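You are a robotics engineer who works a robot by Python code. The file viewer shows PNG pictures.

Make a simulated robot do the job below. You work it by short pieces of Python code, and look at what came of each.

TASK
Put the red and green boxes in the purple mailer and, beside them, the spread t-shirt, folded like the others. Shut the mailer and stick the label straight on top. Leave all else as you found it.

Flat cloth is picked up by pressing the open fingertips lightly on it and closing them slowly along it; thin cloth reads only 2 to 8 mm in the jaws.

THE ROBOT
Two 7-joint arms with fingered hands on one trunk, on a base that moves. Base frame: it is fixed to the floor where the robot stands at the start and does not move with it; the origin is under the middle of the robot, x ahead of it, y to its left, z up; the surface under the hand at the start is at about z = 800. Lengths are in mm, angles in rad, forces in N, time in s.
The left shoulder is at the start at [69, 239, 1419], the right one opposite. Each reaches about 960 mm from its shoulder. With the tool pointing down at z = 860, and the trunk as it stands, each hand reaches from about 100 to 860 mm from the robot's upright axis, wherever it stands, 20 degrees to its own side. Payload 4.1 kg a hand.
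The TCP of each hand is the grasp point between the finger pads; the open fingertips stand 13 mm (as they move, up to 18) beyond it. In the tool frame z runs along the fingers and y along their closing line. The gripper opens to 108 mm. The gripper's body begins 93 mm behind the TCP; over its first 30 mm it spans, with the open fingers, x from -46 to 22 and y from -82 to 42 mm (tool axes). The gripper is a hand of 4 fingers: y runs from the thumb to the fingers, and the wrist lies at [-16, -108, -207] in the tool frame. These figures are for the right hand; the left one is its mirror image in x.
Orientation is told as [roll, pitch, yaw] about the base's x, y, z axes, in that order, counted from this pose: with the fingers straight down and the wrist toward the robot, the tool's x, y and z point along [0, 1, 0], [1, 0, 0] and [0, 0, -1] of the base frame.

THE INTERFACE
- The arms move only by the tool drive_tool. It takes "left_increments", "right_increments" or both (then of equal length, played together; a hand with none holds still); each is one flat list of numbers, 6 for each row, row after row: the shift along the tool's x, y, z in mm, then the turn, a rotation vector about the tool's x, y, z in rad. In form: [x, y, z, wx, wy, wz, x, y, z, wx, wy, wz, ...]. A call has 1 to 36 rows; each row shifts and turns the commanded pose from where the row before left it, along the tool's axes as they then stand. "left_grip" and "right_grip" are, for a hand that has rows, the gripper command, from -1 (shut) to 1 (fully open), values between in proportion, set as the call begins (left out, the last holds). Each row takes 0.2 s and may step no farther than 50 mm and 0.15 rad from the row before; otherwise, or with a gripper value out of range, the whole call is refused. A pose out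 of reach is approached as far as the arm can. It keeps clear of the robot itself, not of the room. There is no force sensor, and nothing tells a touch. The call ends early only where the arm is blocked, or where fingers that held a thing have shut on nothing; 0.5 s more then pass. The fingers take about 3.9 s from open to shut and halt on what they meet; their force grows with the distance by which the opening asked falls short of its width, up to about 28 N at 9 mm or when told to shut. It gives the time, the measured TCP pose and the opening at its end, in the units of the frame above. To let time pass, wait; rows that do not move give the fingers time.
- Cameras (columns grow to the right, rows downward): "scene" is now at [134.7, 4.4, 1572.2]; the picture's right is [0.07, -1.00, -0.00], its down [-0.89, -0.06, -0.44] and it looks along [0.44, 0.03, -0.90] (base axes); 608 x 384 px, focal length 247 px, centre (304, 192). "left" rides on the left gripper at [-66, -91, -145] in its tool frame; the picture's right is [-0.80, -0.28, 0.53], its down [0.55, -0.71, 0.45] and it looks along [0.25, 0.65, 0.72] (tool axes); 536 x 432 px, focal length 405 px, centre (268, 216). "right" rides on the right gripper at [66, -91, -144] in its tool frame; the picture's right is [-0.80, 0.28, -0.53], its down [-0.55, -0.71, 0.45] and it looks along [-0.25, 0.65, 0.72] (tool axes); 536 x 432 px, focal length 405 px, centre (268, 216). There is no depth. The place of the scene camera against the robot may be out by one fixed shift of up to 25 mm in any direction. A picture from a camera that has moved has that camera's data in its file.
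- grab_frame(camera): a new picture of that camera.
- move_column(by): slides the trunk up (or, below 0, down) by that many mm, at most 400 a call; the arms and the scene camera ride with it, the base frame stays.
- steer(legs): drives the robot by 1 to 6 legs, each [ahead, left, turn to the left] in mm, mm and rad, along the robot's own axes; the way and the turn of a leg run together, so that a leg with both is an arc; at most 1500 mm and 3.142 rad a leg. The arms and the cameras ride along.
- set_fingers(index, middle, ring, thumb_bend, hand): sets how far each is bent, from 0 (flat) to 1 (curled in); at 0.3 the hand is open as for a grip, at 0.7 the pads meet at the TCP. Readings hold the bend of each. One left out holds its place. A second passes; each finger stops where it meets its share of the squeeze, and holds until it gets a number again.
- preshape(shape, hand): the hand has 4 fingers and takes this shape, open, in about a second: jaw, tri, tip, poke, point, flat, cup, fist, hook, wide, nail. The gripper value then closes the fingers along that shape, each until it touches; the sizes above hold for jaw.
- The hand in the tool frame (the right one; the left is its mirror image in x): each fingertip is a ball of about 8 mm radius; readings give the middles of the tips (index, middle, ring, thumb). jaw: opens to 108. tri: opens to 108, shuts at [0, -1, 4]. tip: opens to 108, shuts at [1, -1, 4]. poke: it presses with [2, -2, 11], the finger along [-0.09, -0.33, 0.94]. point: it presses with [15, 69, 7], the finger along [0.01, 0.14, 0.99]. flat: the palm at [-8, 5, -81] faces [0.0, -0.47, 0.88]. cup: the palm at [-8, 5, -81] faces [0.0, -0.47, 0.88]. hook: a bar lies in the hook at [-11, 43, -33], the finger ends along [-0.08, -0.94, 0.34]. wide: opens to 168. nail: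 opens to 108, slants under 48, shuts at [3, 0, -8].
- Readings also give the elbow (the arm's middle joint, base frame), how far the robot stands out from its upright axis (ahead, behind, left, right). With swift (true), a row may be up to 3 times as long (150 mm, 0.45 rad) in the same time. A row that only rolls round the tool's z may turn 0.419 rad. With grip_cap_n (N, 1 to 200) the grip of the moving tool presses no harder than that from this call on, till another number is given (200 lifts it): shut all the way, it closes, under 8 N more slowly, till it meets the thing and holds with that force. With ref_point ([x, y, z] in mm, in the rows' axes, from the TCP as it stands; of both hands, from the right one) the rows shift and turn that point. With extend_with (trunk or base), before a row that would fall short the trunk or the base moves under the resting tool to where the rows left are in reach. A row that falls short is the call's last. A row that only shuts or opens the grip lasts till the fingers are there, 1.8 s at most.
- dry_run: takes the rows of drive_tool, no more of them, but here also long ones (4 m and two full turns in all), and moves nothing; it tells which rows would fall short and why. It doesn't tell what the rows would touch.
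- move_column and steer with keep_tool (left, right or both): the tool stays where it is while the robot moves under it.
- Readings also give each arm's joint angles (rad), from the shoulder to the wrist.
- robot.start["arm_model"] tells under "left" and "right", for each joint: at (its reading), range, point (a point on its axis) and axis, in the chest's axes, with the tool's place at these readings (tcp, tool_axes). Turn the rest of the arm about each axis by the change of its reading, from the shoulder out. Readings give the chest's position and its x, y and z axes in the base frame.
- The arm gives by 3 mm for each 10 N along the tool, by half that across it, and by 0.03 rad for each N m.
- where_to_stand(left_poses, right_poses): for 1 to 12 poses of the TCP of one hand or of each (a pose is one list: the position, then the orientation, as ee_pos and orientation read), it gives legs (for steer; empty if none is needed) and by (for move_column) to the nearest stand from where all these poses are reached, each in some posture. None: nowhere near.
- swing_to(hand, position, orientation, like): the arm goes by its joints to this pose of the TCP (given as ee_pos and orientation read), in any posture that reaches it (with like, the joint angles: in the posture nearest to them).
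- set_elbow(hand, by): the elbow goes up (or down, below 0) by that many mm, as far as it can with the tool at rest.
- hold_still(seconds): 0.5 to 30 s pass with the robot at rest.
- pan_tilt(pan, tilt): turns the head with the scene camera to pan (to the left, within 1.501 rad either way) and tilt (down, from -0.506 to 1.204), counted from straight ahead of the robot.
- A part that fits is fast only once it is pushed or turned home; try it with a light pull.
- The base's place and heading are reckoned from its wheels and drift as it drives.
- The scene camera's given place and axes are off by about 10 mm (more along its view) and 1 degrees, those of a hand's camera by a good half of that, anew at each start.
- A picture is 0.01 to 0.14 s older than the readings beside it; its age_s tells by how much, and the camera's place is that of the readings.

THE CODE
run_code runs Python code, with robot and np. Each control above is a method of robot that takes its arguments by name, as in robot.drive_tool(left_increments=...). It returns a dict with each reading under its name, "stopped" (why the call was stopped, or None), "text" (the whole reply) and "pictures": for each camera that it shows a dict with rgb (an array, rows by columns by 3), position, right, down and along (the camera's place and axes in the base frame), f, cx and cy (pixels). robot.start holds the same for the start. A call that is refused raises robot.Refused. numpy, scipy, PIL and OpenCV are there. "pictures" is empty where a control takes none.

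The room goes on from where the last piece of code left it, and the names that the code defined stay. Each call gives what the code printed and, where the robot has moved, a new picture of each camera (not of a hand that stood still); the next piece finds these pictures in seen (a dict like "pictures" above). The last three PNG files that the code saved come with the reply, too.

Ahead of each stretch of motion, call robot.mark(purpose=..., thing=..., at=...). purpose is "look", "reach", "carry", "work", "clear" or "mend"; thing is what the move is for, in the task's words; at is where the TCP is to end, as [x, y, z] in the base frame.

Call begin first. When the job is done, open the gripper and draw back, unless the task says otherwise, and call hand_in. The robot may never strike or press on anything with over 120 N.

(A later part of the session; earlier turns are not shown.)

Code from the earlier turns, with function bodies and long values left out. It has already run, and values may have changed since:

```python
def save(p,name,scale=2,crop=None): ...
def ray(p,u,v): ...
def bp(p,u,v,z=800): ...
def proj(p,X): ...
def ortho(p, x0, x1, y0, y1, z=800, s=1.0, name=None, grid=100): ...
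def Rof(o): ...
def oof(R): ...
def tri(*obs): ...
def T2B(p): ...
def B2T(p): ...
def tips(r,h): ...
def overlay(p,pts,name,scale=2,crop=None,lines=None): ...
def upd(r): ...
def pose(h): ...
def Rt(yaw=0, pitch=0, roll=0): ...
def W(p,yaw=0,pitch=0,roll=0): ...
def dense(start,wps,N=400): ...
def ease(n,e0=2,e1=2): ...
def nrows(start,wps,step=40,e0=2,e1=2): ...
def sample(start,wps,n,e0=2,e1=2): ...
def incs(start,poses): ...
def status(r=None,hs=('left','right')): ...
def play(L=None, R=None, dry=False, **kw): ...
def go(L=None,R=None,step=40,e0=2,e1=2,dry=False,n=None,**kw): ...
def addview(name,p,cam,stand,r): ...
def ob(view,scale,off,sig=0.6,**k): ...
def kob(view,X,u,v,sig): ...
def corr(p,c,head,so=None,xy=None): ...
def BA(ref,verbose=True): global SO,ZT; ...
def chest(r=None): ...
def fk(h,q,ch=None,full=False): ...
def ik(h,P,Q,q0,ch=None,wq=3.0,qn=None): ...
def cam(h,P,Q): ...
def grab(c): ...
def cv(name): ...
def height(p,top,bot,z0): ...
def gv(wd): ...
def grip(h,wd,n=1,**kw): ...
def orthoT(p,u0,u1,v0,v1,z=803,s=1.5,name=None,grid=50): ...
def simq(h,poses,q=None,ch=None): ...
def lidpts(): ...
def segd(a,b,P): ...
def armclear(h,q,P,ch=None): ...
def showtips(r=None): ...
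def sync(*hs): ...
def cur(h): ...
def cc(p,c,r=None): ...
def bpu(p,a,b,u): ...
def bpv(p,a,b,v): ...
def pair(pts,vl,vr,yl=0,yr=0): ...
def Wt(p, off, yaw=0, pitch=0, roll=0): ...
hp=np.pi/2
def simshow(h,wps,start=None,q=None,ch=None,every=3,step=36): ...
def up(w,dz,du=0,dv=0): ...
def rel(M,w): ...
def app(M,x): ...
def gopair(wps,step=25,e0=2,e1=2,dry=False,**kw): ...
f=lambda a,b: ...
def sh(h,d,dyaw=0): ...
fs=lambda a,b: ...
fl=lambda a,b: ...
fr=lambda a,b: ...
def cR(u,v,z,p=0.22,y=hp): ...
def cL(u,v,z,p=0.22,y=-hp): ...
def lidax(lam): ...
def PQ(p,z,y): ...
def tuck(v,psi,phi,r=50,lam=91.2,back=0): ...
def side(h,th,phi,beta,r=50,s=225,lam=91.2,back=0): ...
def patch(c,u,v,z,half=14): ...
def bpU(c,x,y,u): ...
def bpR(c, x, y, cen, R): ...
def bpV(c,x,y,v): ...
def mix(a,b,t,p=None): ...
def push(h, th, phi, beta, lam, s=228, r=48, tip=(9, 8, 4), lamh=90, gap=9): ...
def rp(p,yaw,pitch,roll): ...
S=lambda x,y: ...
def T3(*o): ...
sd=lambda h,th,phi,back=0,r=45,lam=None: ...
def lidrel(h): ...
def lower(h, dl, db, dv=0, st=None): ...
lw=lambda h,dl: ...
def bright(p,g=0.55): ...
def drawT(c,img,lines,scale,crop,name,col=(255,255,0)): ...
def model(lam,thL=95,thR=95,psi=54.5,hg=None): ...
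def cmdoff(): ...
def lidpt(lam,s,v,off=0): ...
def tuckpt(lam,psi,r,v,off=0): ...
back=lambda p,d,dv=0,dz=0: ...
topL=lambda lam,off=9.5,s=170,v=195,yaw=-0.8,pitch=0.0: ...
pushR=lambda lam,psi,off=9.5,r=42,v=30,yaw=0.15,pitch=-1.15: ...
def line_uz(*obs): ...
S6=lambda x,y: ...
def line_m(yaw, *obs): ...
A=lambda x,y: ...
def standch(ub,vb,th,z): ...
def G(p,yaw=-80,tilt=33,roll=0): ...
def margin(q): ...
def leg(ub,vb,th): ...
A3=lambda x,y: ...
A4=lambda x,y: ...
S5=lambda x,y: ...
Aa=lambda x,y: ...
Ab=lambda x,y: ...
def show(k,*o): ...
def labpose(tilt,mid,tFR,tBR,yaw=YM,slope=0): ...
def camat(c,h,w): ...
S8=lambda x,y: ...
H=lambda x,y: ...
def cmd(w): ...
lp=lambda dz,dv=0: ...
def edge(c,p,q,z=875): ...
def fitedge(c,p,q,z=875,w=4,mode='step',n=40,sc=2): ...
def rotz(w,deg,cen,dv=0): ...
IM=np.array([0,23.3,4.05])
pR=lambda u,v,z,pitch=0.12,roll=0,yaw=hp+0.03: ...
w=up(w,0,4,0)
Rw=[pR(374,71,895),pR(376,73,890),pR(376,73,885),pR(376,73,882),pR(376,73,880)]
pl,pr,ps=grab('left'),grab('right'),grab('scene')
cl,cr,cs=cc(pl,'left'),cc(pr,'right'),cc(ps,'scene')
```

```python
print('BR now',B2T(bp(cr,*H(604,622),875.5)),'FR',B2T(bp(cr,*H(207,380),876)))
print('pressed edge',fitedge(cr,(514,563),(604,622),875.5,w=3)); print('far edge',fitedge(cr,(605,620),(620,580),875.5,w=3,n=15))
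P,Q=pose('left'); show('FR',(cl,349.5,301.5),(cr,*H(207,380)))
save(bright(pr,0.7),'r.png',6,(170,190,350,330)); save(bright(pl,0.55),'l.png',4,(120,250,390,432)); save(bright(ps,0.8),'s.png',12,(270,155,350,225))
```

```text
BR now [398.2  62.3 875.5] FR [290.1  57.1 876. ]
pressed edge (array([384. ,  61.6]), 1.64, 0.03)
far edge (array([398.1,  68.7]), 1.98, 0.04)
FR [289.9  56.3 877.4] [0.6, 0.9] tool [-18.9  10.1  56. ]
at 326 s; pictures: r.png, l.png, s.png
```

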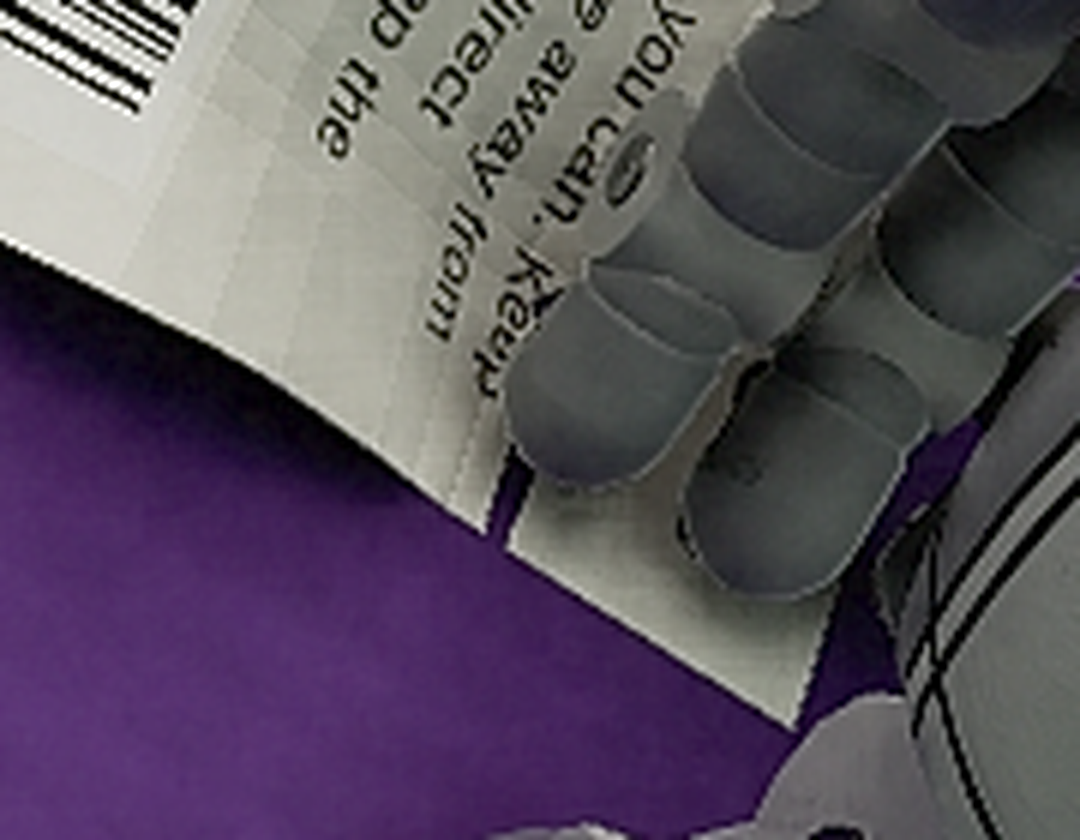

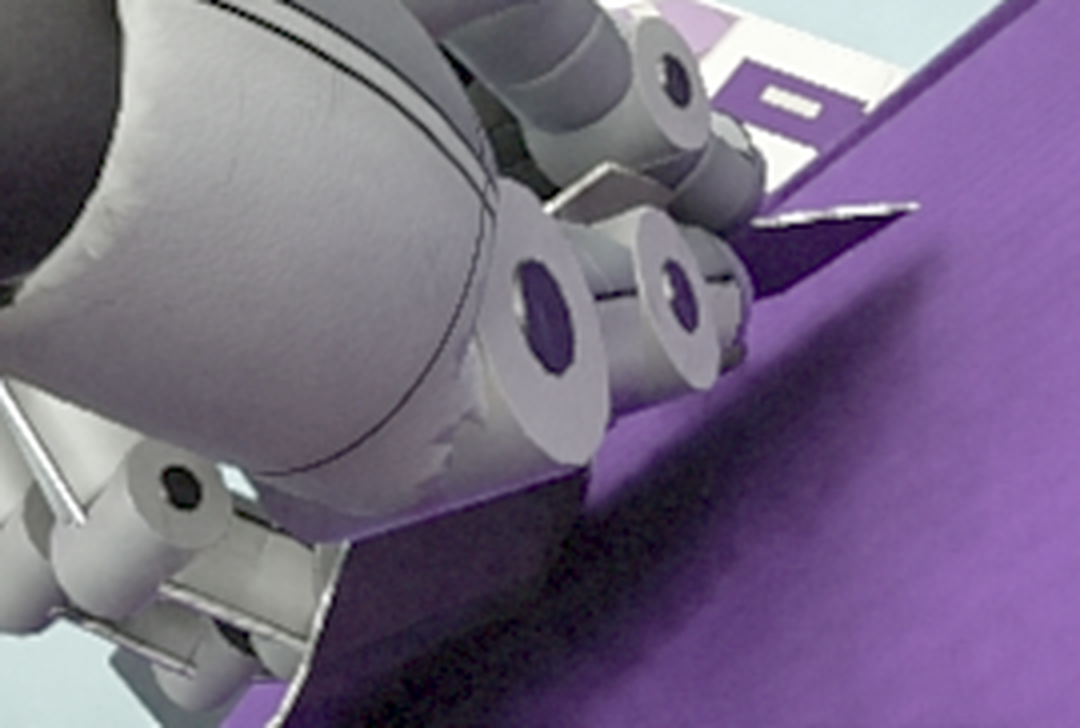

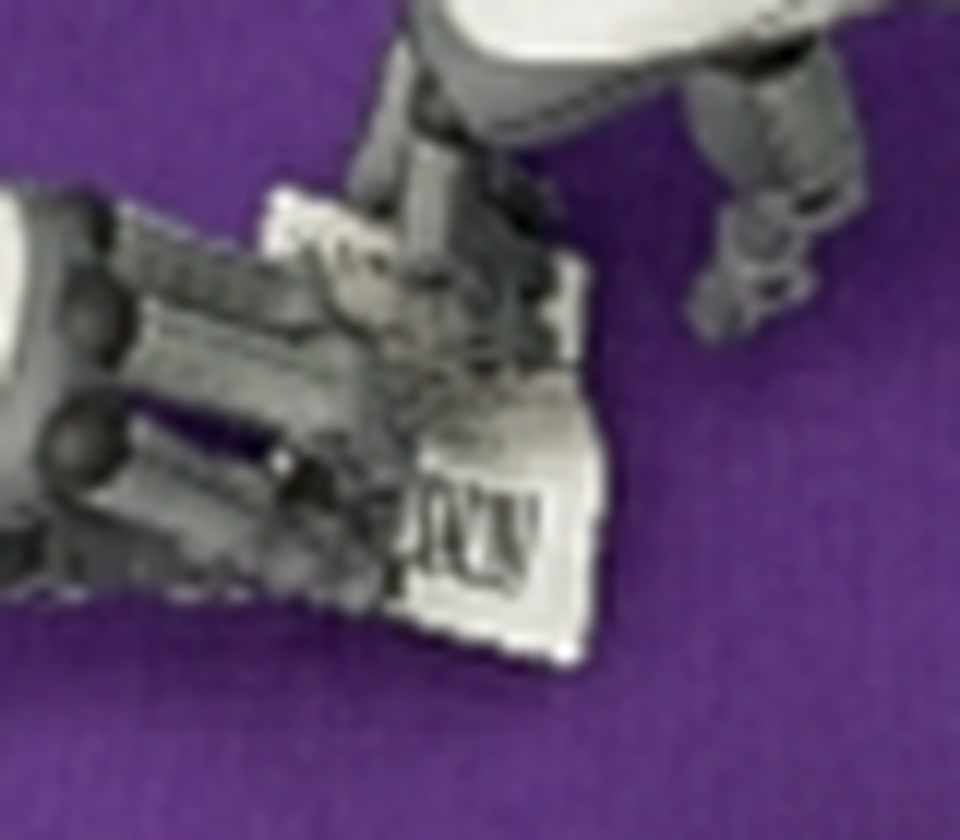

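```python
La=cur('left')
robot.mark(purpose='clear',thing='label',at=up(La,8,-10,55)[0].tolist())
r=grip('left',24,grip_cap_n=200); showtips()
pa=cc(grab('right'),'right')
r=go([up(La,1,-6,20),up(La,8,-10,55)],None,n=5,e0=2,e1=1); status(); showtips()
pl,pr,ps=grab('left'),grab('right'),grab('scene'); cl,cr,cs=cc(pl,'left'),cc(pr,'right'),cc(ps,'scene')
save(bright(pa,0.8),'r0.png',2); save(bright(pr,0.8),'r.png',2); save(bright(pl,0.6),'l.png',2)
```

```text
left tips [[288.5, 90.5, 919.3], [307.8, 92.2, 922.2], [324.8, 97.5, 926.3], [301.0, 123.6, 884.5]] tool [[-9.4, 20.3, 3.7], [10.2, 20.7, 4.3], [28.2, 19.8, 1.1], [1.7, -28.1, 2.5]]
right tips [[366.6, 73.8, 882.6], [385.4, 73.5, 883.1], [403.9, 74.5, 887.3], [379.2, 27.9, 888.6]] tool [[9.8, 23.7, 4.0], [-8.9, 22.7, 3.6], [-27.5, 22.7, -0.6], [-1.3, -23.0, 3.2]]
t 329.3 stopped None base [-147.9, 91.2, -0.273] chest z 1309.3
left T [287.5 162.6 914.8] rpy [0.244, -0.878, -1.631] w 24.1 elb [  62.4  599.4 1138. ] q [0.487, 1.073, -1.365, 1.829, 0.199, 0.667, 0.342]
right T [376.1  52.8 890.1] rpy [0.002, 0.108, 1.605] w 29.2 elb [ 200.8 -316.9 1087. ] q [0.784, 0.513, -0.991, 1.831, 1.141, -1.229, -0.382]
left tips [[278.2, 145.6, 926.7], [297.2, 146.9, 928.2], [314.5, 152.7, 933.7], [290.4, 174.1, 896.9]] tool [[-9.4, 20.3, 3.7], [9.6, 19.9, 5.5], [28.2, 19.8, 1.1], [1.6, -21.2, 2.9]]
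right tips [[366.5, 75.6, 882.3], [385.4, 75.9, 882.4], [402.8, 76.4, 888.2], [378.2, 29.7, 889.4]] tool [[8.8, 23.8, 5.3], [-10.1, 23.4, 5.2], [-27.5, 22.7, -0.6], [-1.3, -23.0, 3.2]]
at 329 s; pictures: scene, left, r0.png, r.png, l.png
```

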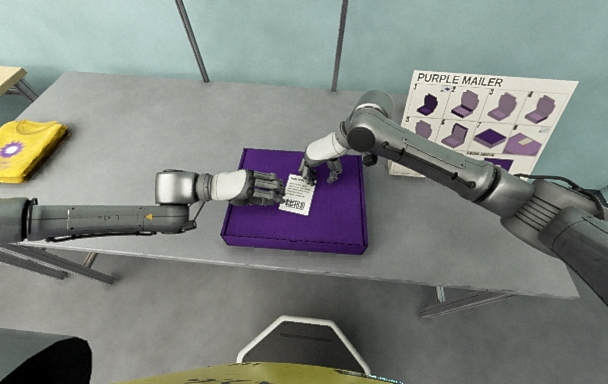

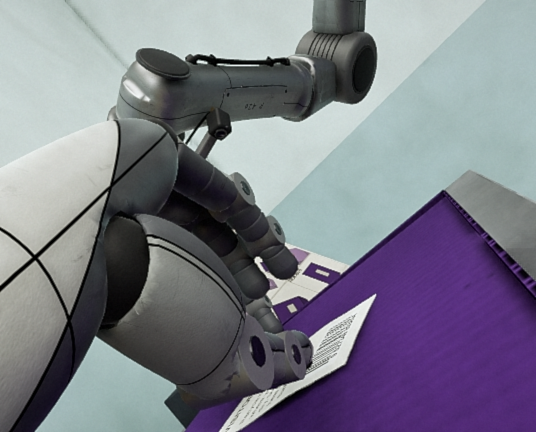

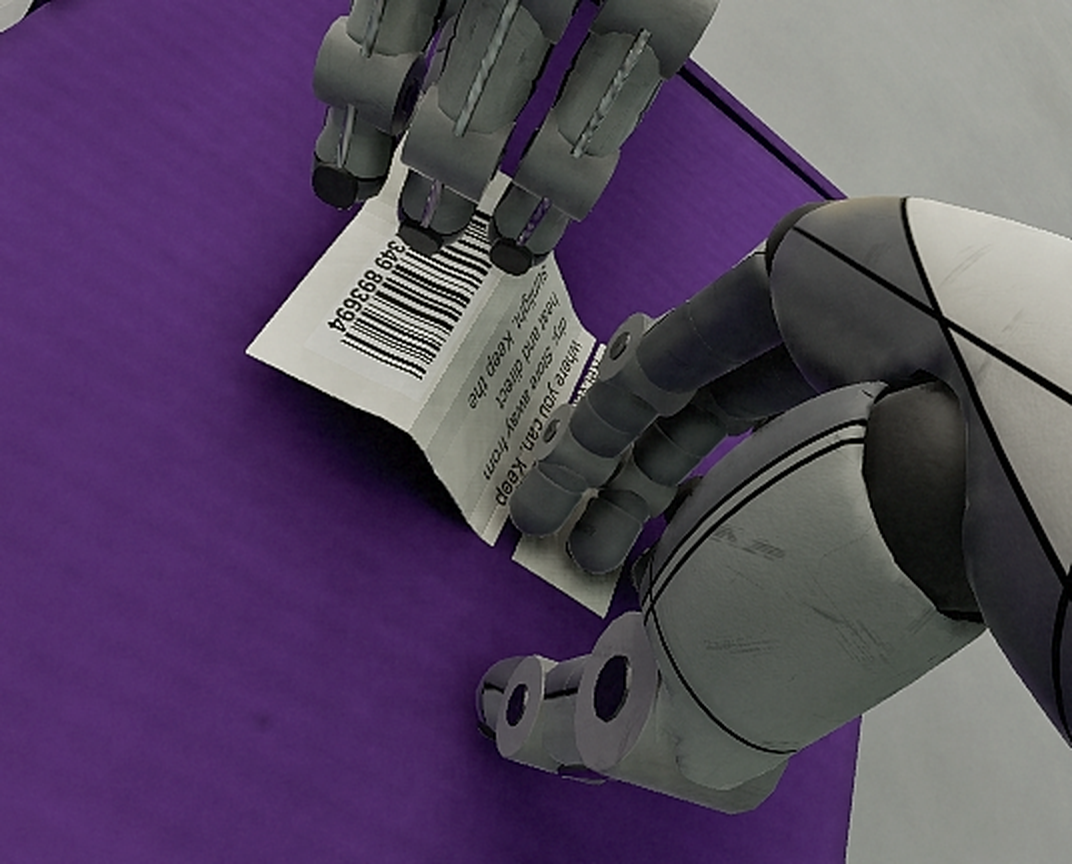

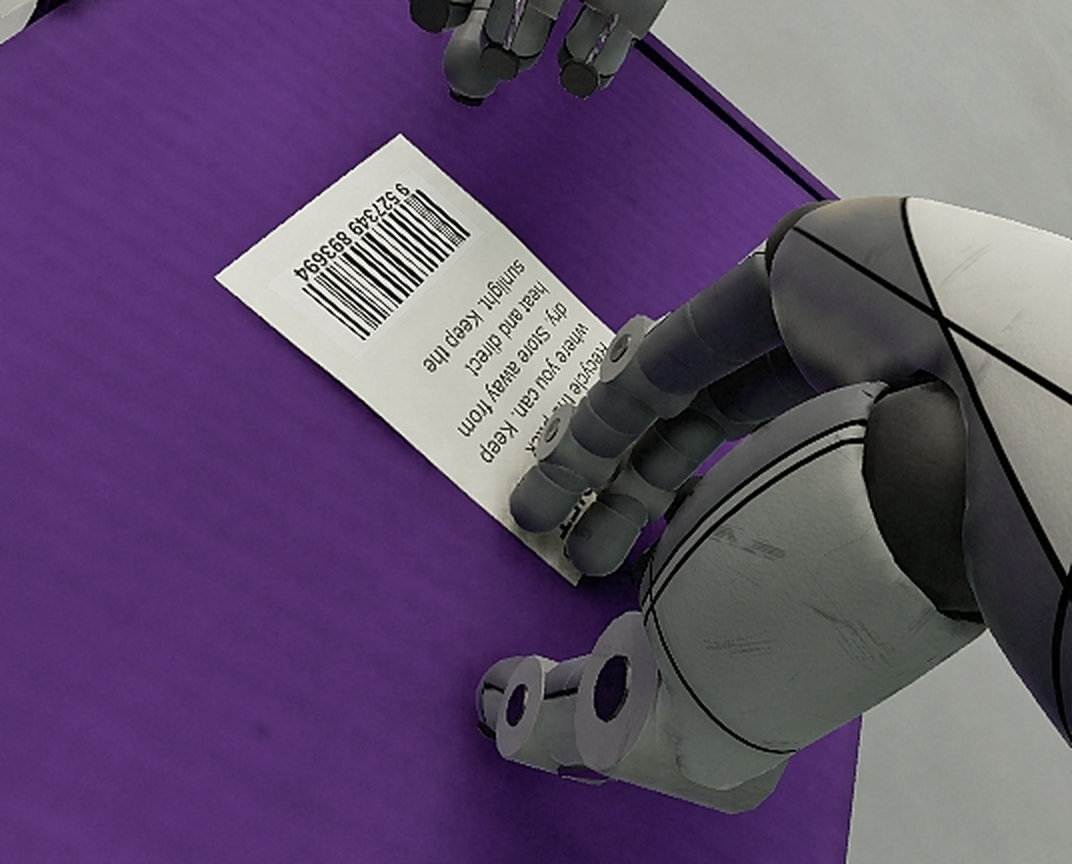

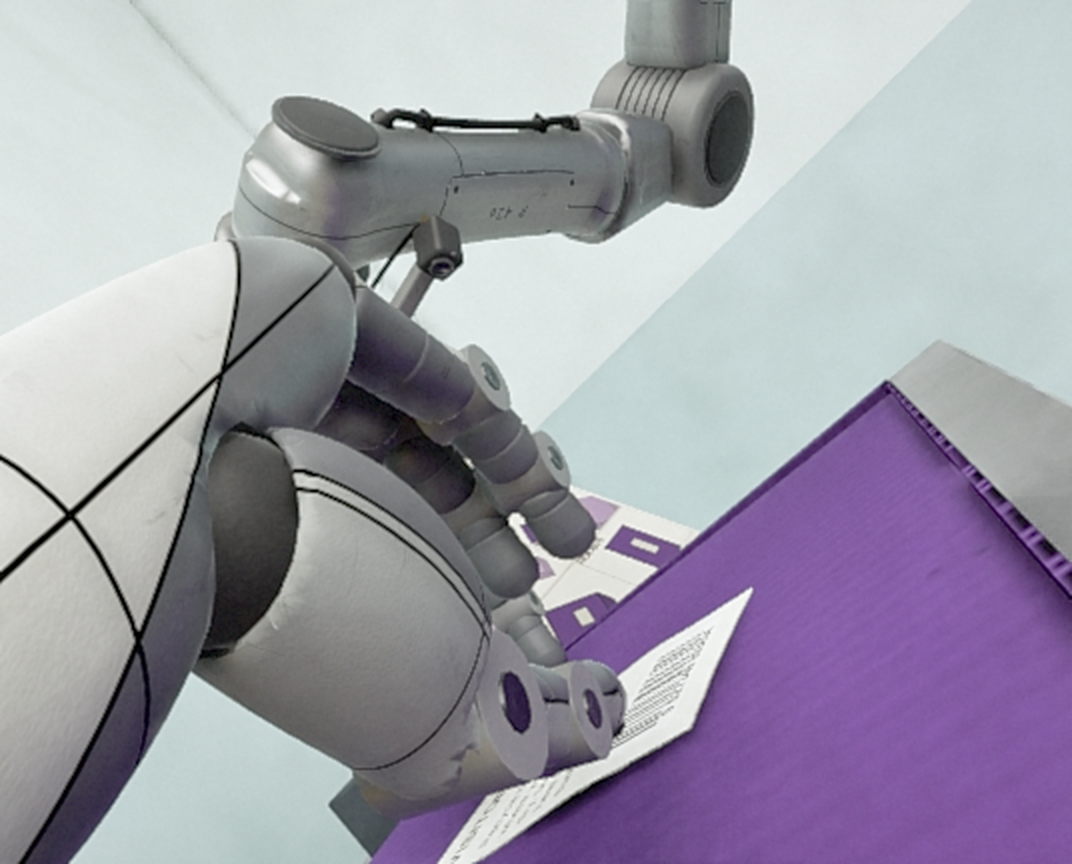

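```python
P,Q=pose('left')
FR=show('FR',(cl,*H(753,587)),(cr,*H(216,277))); FL=show('FL',(cl,*H(691,731)),(cr,*H(401,134)))
print('BR',B2T(bp(cr,*H(578,586),875)))
print('right edge',fitedge(cr,(216,277),(505,525),874.5,w=4)); print('front edge',fitedge(cr,(216,277),(401,134),875,w=4))
print('back edge',fitedge(cr,(862,720),(849,860),876,w=6))
save(bright(pl,0.6),'l.png',5,(200,270,400,432)); save(bright(ps,0.8),'s.png',8,(215,135,385,265)); save(bright(pr,0.6),'r.png',4,(90,50,350,310))
```

```text
FR [274.6  82.7 873.1] [1.3, 1.9] tool [-29.2  19.3  84.1]
FL [284.3 158.3 873.1] [1.5, 1.2] tool [-10.1 -29.2  28.4]
BR [387.8  68.3 875. ]
right edge (array([318.6,  76.7]), -7.04, 0.31)
front edge (array([279.6, 116.5]), -7.08, 0.07)
back edge (array([486.1,  63.8]), 1.78, 0.11)
at 329 s; pictures: l.png, s.png, r.png
```

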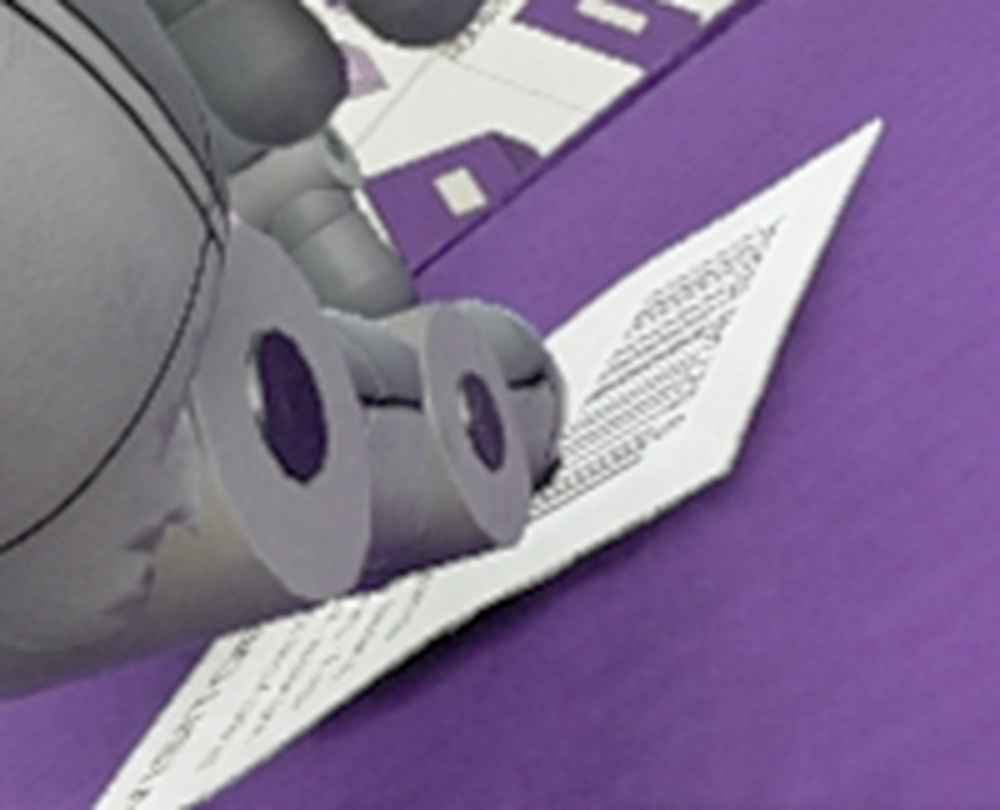

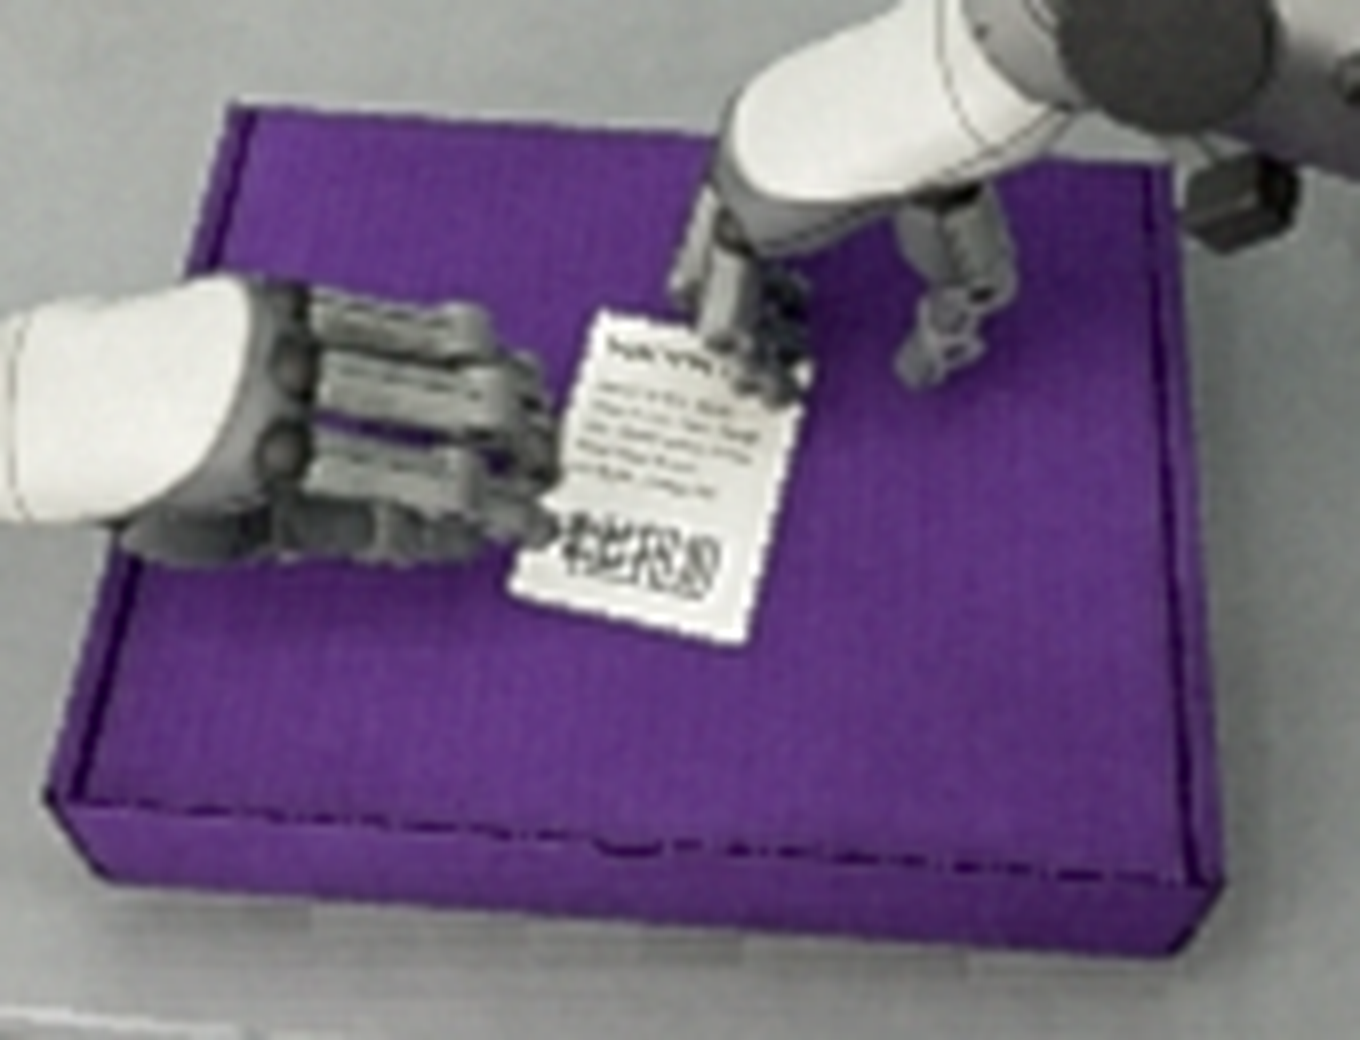

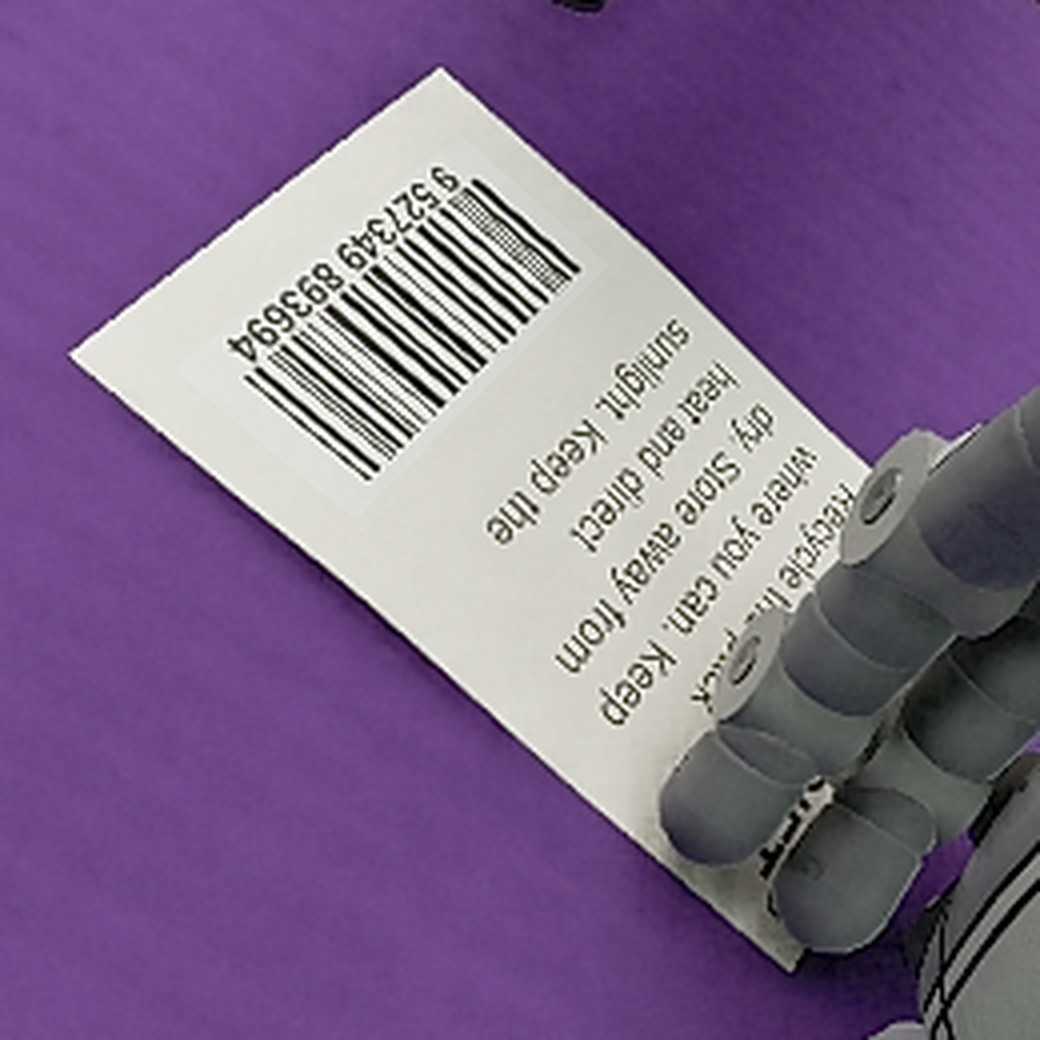

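```python
import inspect
status()
showtips()
```

```text
t 329.3 stopped None base [-147.9, 91.2, -0.273] chest z 1309.3
left T [287.5 162.6 914.8] rpy [0.244, -0.878, -1.631] w 24.1 elb [  62.4  599.4 1138. ] q [0.487, 1.073, -1.365, 1.829, 0.199, 0.667, 0.342]
right T [376.1  52.8 890.1] rpy [0.002, 0.108, 1.605] w 29.2 elb [ 200.8 -316.9 1087. ] q [0.784, 0.513, -0.991, 1.831, 1.141, -1.229, -0.382]
left tips [[278.2, 145.6, 926.7], [297.2, 146.9, 928.2], [314.5, 152.7, 933.7], [290.4, 174.1, 896.9]] tool [[-9.4, 20.3, 3.7], [9.6, 19.9, 5.5], [28.2, 19.8, 1.1], [1.6, -21.2, 2.9]]
right tips [[366.5, 75.6, 882.3], [385.4, 75.9, 882.4], [402.8, 76.4, 888.2], [378.2, 29.7, 889.4]] tool [[8.8, 23.8, 5.3], [-10.1, 23.4, 5.2], [-27.5, 22.7, -0.6], [-1.3, -23.0, 3.2]]
at 329 s; pictures: none, as the robot has not moved
```

```python
ps=grab('scene'); pl=grab('left'); pr=grab('right')
save(bright(ps,0.7),'s.png',2); save(bright(pl,0.7),'l.png',2); save(bright(pr,0.7),'r.png',2)
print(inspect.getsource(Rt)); print(IM, hp); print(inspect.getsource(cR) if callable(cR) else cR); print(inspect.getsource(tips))
```

```text
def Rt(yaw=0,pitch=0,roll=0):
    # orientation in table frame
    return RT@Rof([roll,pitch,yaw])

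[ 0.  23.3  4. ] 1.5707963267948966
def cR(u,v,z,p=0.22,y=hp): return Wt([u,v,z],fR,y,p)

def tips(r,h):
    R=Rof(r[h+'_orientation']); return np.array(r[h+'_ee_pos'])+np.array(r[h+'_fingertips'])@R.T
at 329 s; pictures: s.png, l.png, r.png
```

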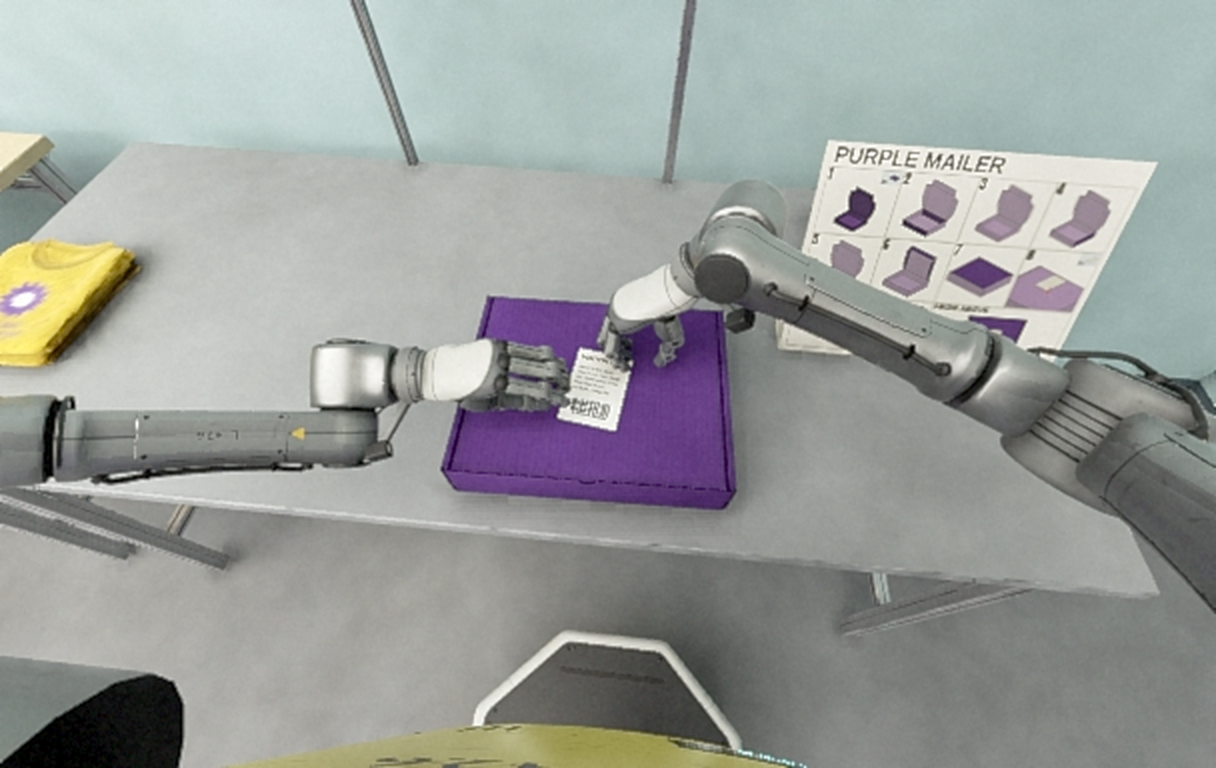

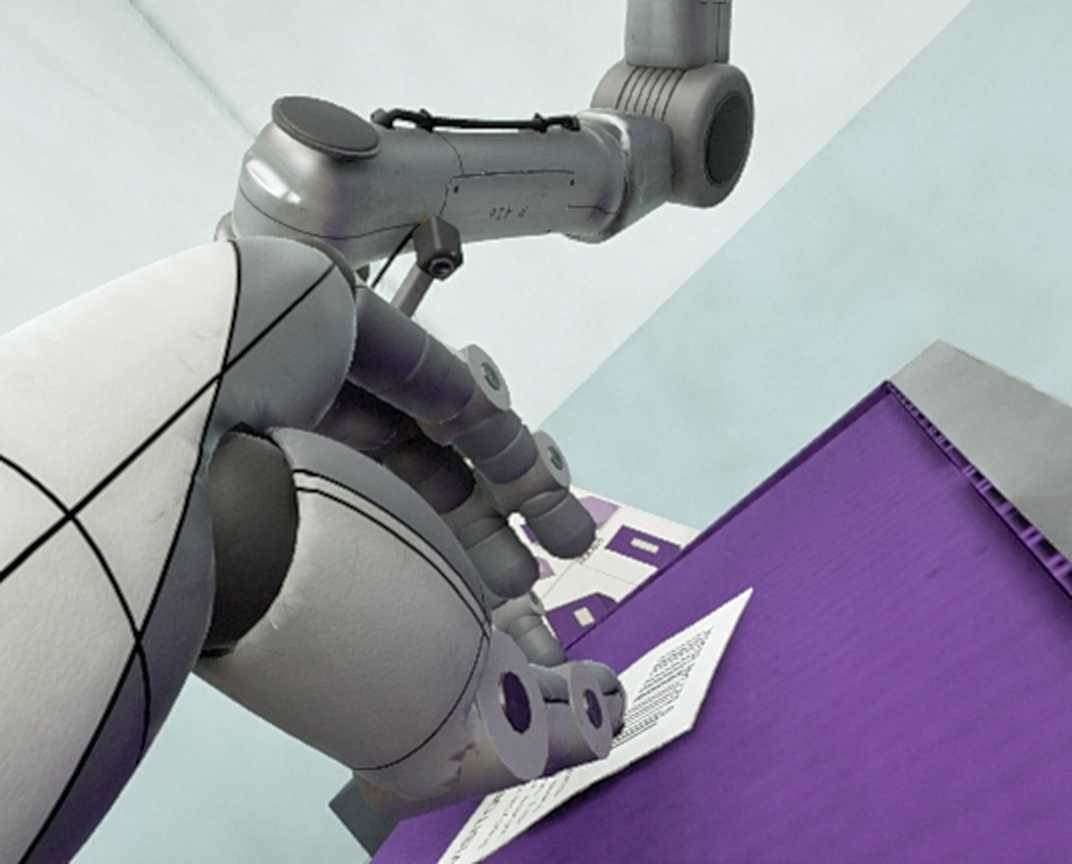

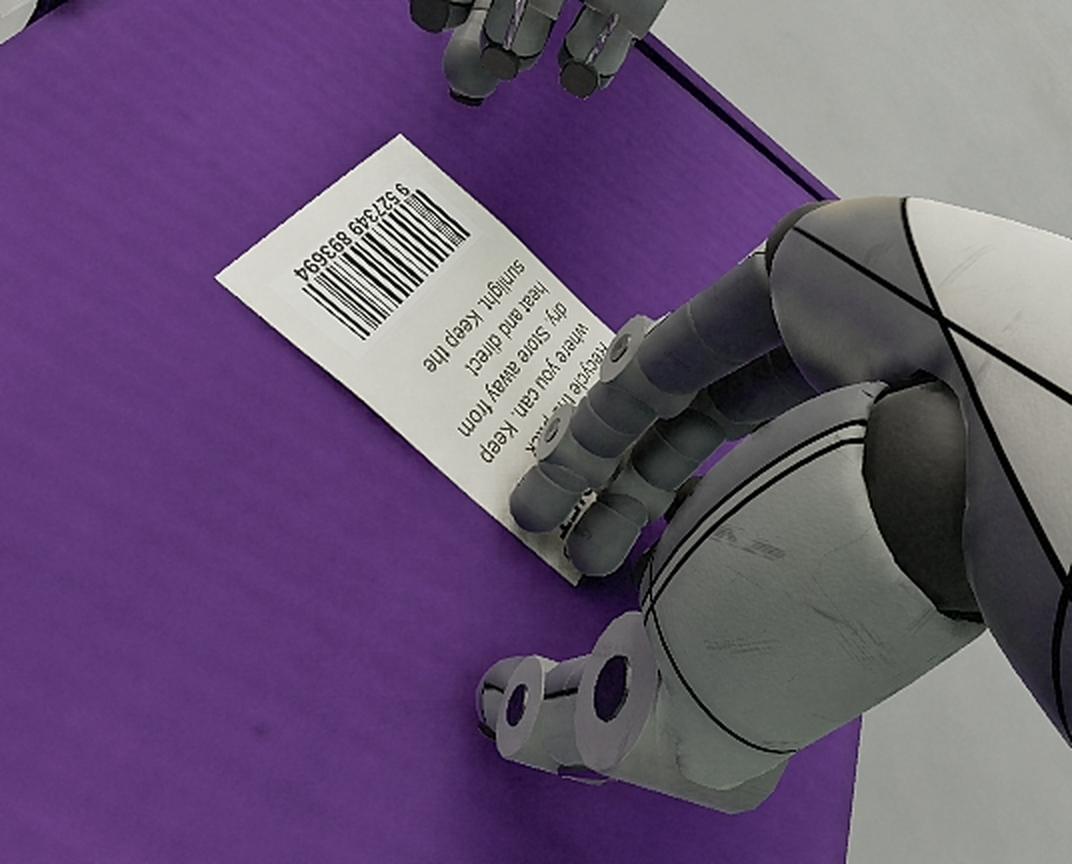

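```python
cr=cc(pr,'right'); cs=cc(ps,'scene')
print('right edge',fitedge(cr,(222,283),(500,520),875))
print('front edge',fitedge(cr,(222,272),(396,138),873))
print('left edge',fitedge(cr,(405,138),(605,325),875))
print(cmdoff())
print('cmd',B2T(cur('right')[0]),'meas',B2T(pose('right')[0]))
save(bright(pr,0.7),'r.png',4,crop=(90,50,350,310))
save(bright(pl,0.7),'l.png',5,crop=(200,280,400,432))
```

```text
right edge (array([318.7,  76.4]), -7.05, 0.31)
front edge (array([279.2, 118.3]), -7.06, 0.06)
left edge (array([325. , 152.6]), -7.31, 0.49)
left internal - tracked [ 0.2 -0.4  0.3]
right internal - tracked [-0.1  0.5 -0.2]
{'left': array([ 0.1, -0.4,  0.3]), 'right': array([ 0.1,  0.5, -0.2])}
cmd [376.7  50.4 886.8] meas [376.1  52.8 890.1]
at 329 s; pictures: scene, r.png, l.png
```

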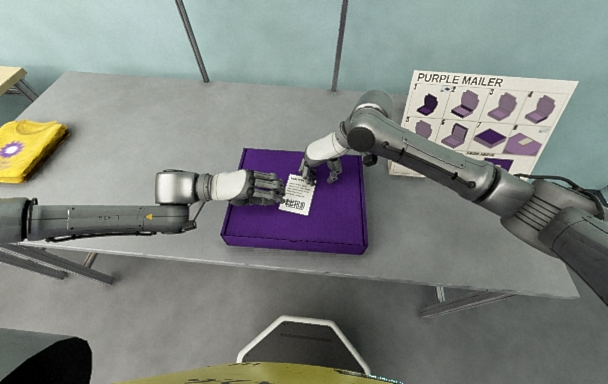

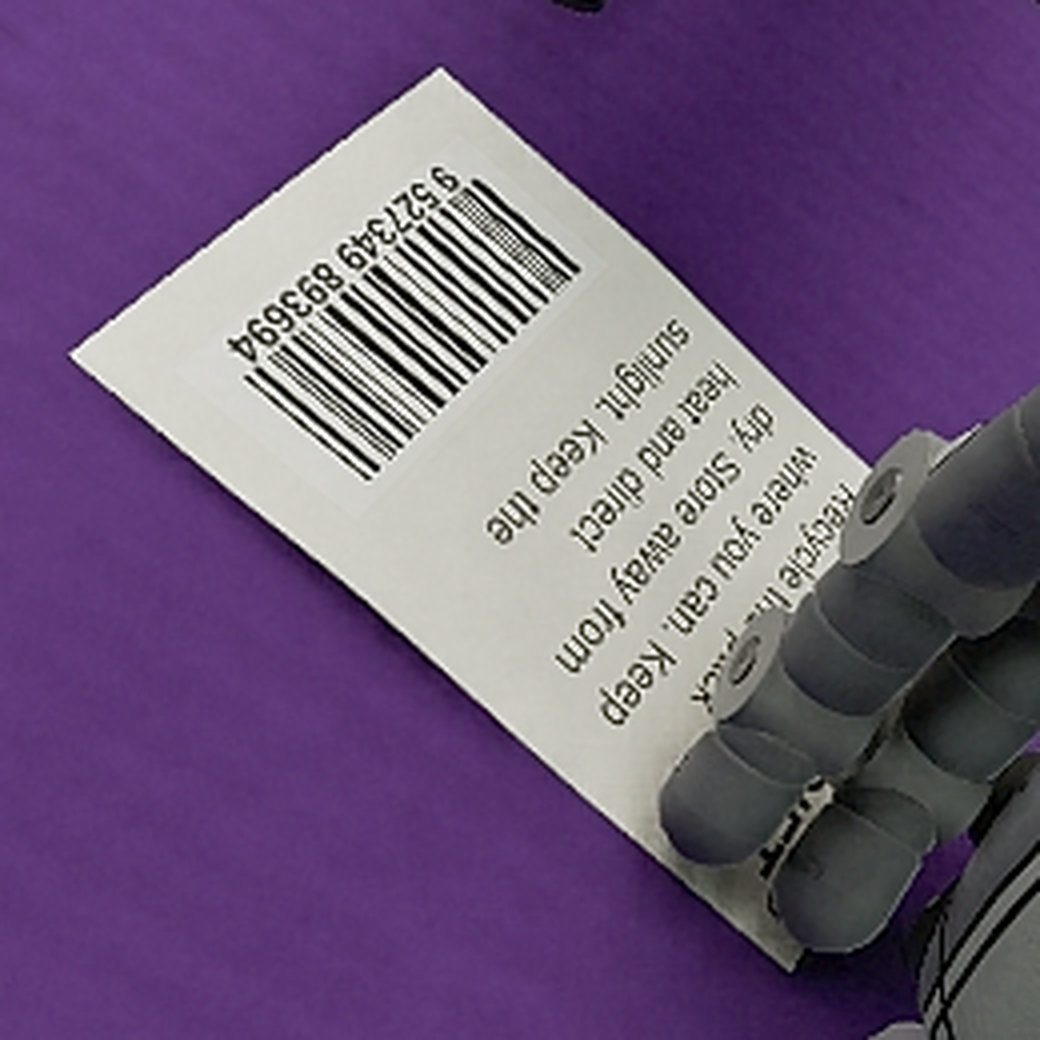

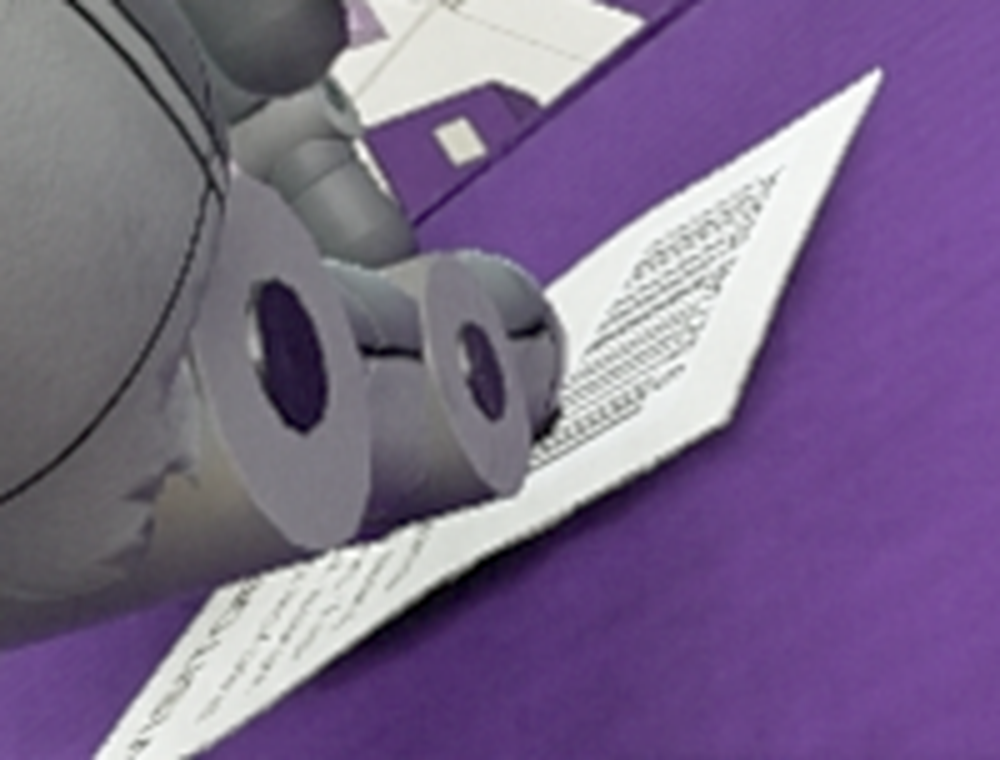

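```python
w0=cur('right')
w1=rotz(up(w0,1.2,0,1.0),9.0,[376,75.7,882])
robot.mark(purpose='mend',thing='label',at=[float(x) for x in w1[0]])
seq=[rotz(up(w0,1.2*min(1,k/2),0,1.0*min(1,k/2)),9.0*k/6,[376,75.7,882]) for k in range(1,7)]
r=play(None,seq)
status(); showtips()
ps=grab('scene'); pl=grab('left'); pr=grab('right')
save(bright(pr,0.7),'r.png',2); save(bright(pl,0.7),'l.png',2)
```

```text
t 331.0 stopped None base [-147.9, 91.1, -0.273] chest z 1309.3
left T [287.8 161.9 914.8] rpy [0.244, -0.878, -1.631] w 23.8 elb [  62.4  599.4 1138. ] q [0.487, 1.073, -1.365, 1.831, 0.199, 0.665, 0.342]
right T [380.6  52.3 889.1] rpy [-0.002, 0.112, 1.755] w 29.9 elb [ 211.6 -310.8 1098. ] q [0.827, 0.508, -1.004, 1.778, 1.246, -1.248, -0.559]
left tips [[278.6, 145.0, 926.7], [297.6, 146.3, 928.2], [314.9, 152.1, 933.7], [290.8, 173.5, 896.9]] tool [[-9.4, 20.3, 3.7], [9.6, 19.9, 5.5], [28.2, 19.8, 1.1], [1.6, -21.2, 2.9]]
right tips [[369.1, 70.8, 883.1], [386.4, 74.6, 882.4], [403.5, 79.6, 887.2], [386.2, 29.7, 888.5]] tool [[8.0, 20.8, 3.7], [-9.7, 21.5, 4.3], [-27.5, 22.7, -0.6], [-1.3, -23.0, 3.2]]
at 331 s; pictures: scene, right, r.png, l.png
```

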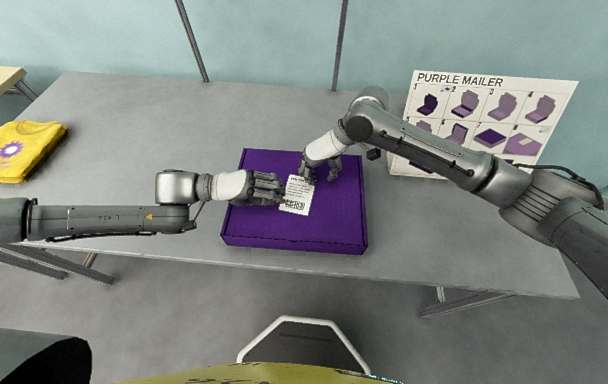

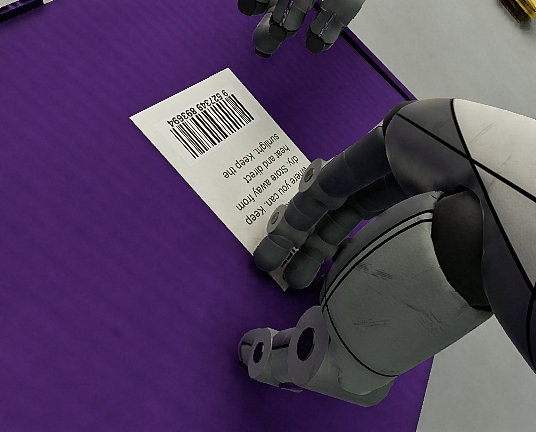

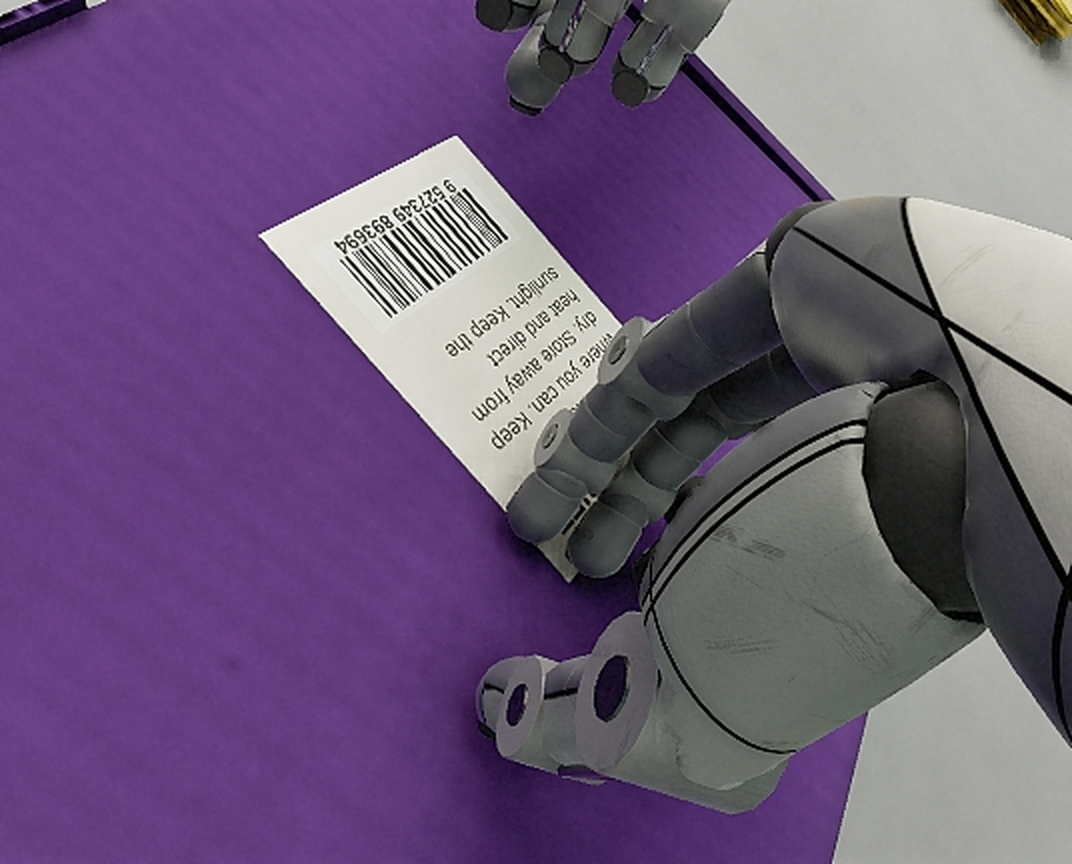

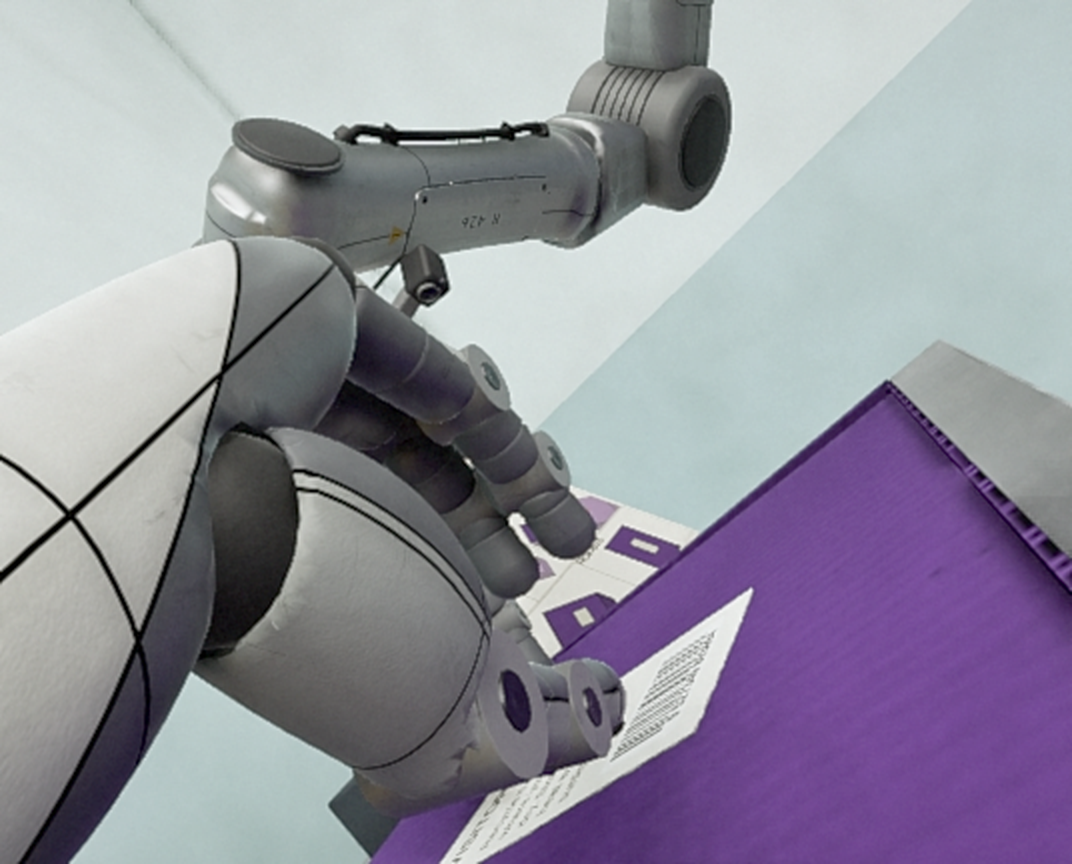

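```python
cr=cc(pr,'right'); cs=cc(ps,'scene'); cl=cc(pl,'left')
print('right edge',fitedge(cr,(263,242),(495,505),875))
print('front edge',fitedge(cr,(265,232),(452,138),873))
print('left edge',fitedge(cr,(461,140),(615,320),875))
for k,p in dict(FR=(259,235),FL=(457,135),BR=(571,582)).items(): print(k,B2T(bp(cr,*H(*p),874)))
save(bright(pr,0.7),'r.png',4,crop=(110,50,370,310))
save(bright(pl,0.7),'l.png',5,crop=(200,280,400,432))
save(bright(ps,0.7),'s.png',8,crop=(255,150,355,235))
```

```text
right edge (array([318.7,  75.5]), -6.88, 0.03)
front edge (array([279.4, 117. ]), -7.38, 0.05)
left edge (array([321.6, 150.7]), -6.67, 0.06)
FR [275.4  81.5 874. ]
FL [285.1 156.2 874. ]
BR [387.8  68.4 874. ]
at 331 s; pictures: r.png, l.png, s.png
```

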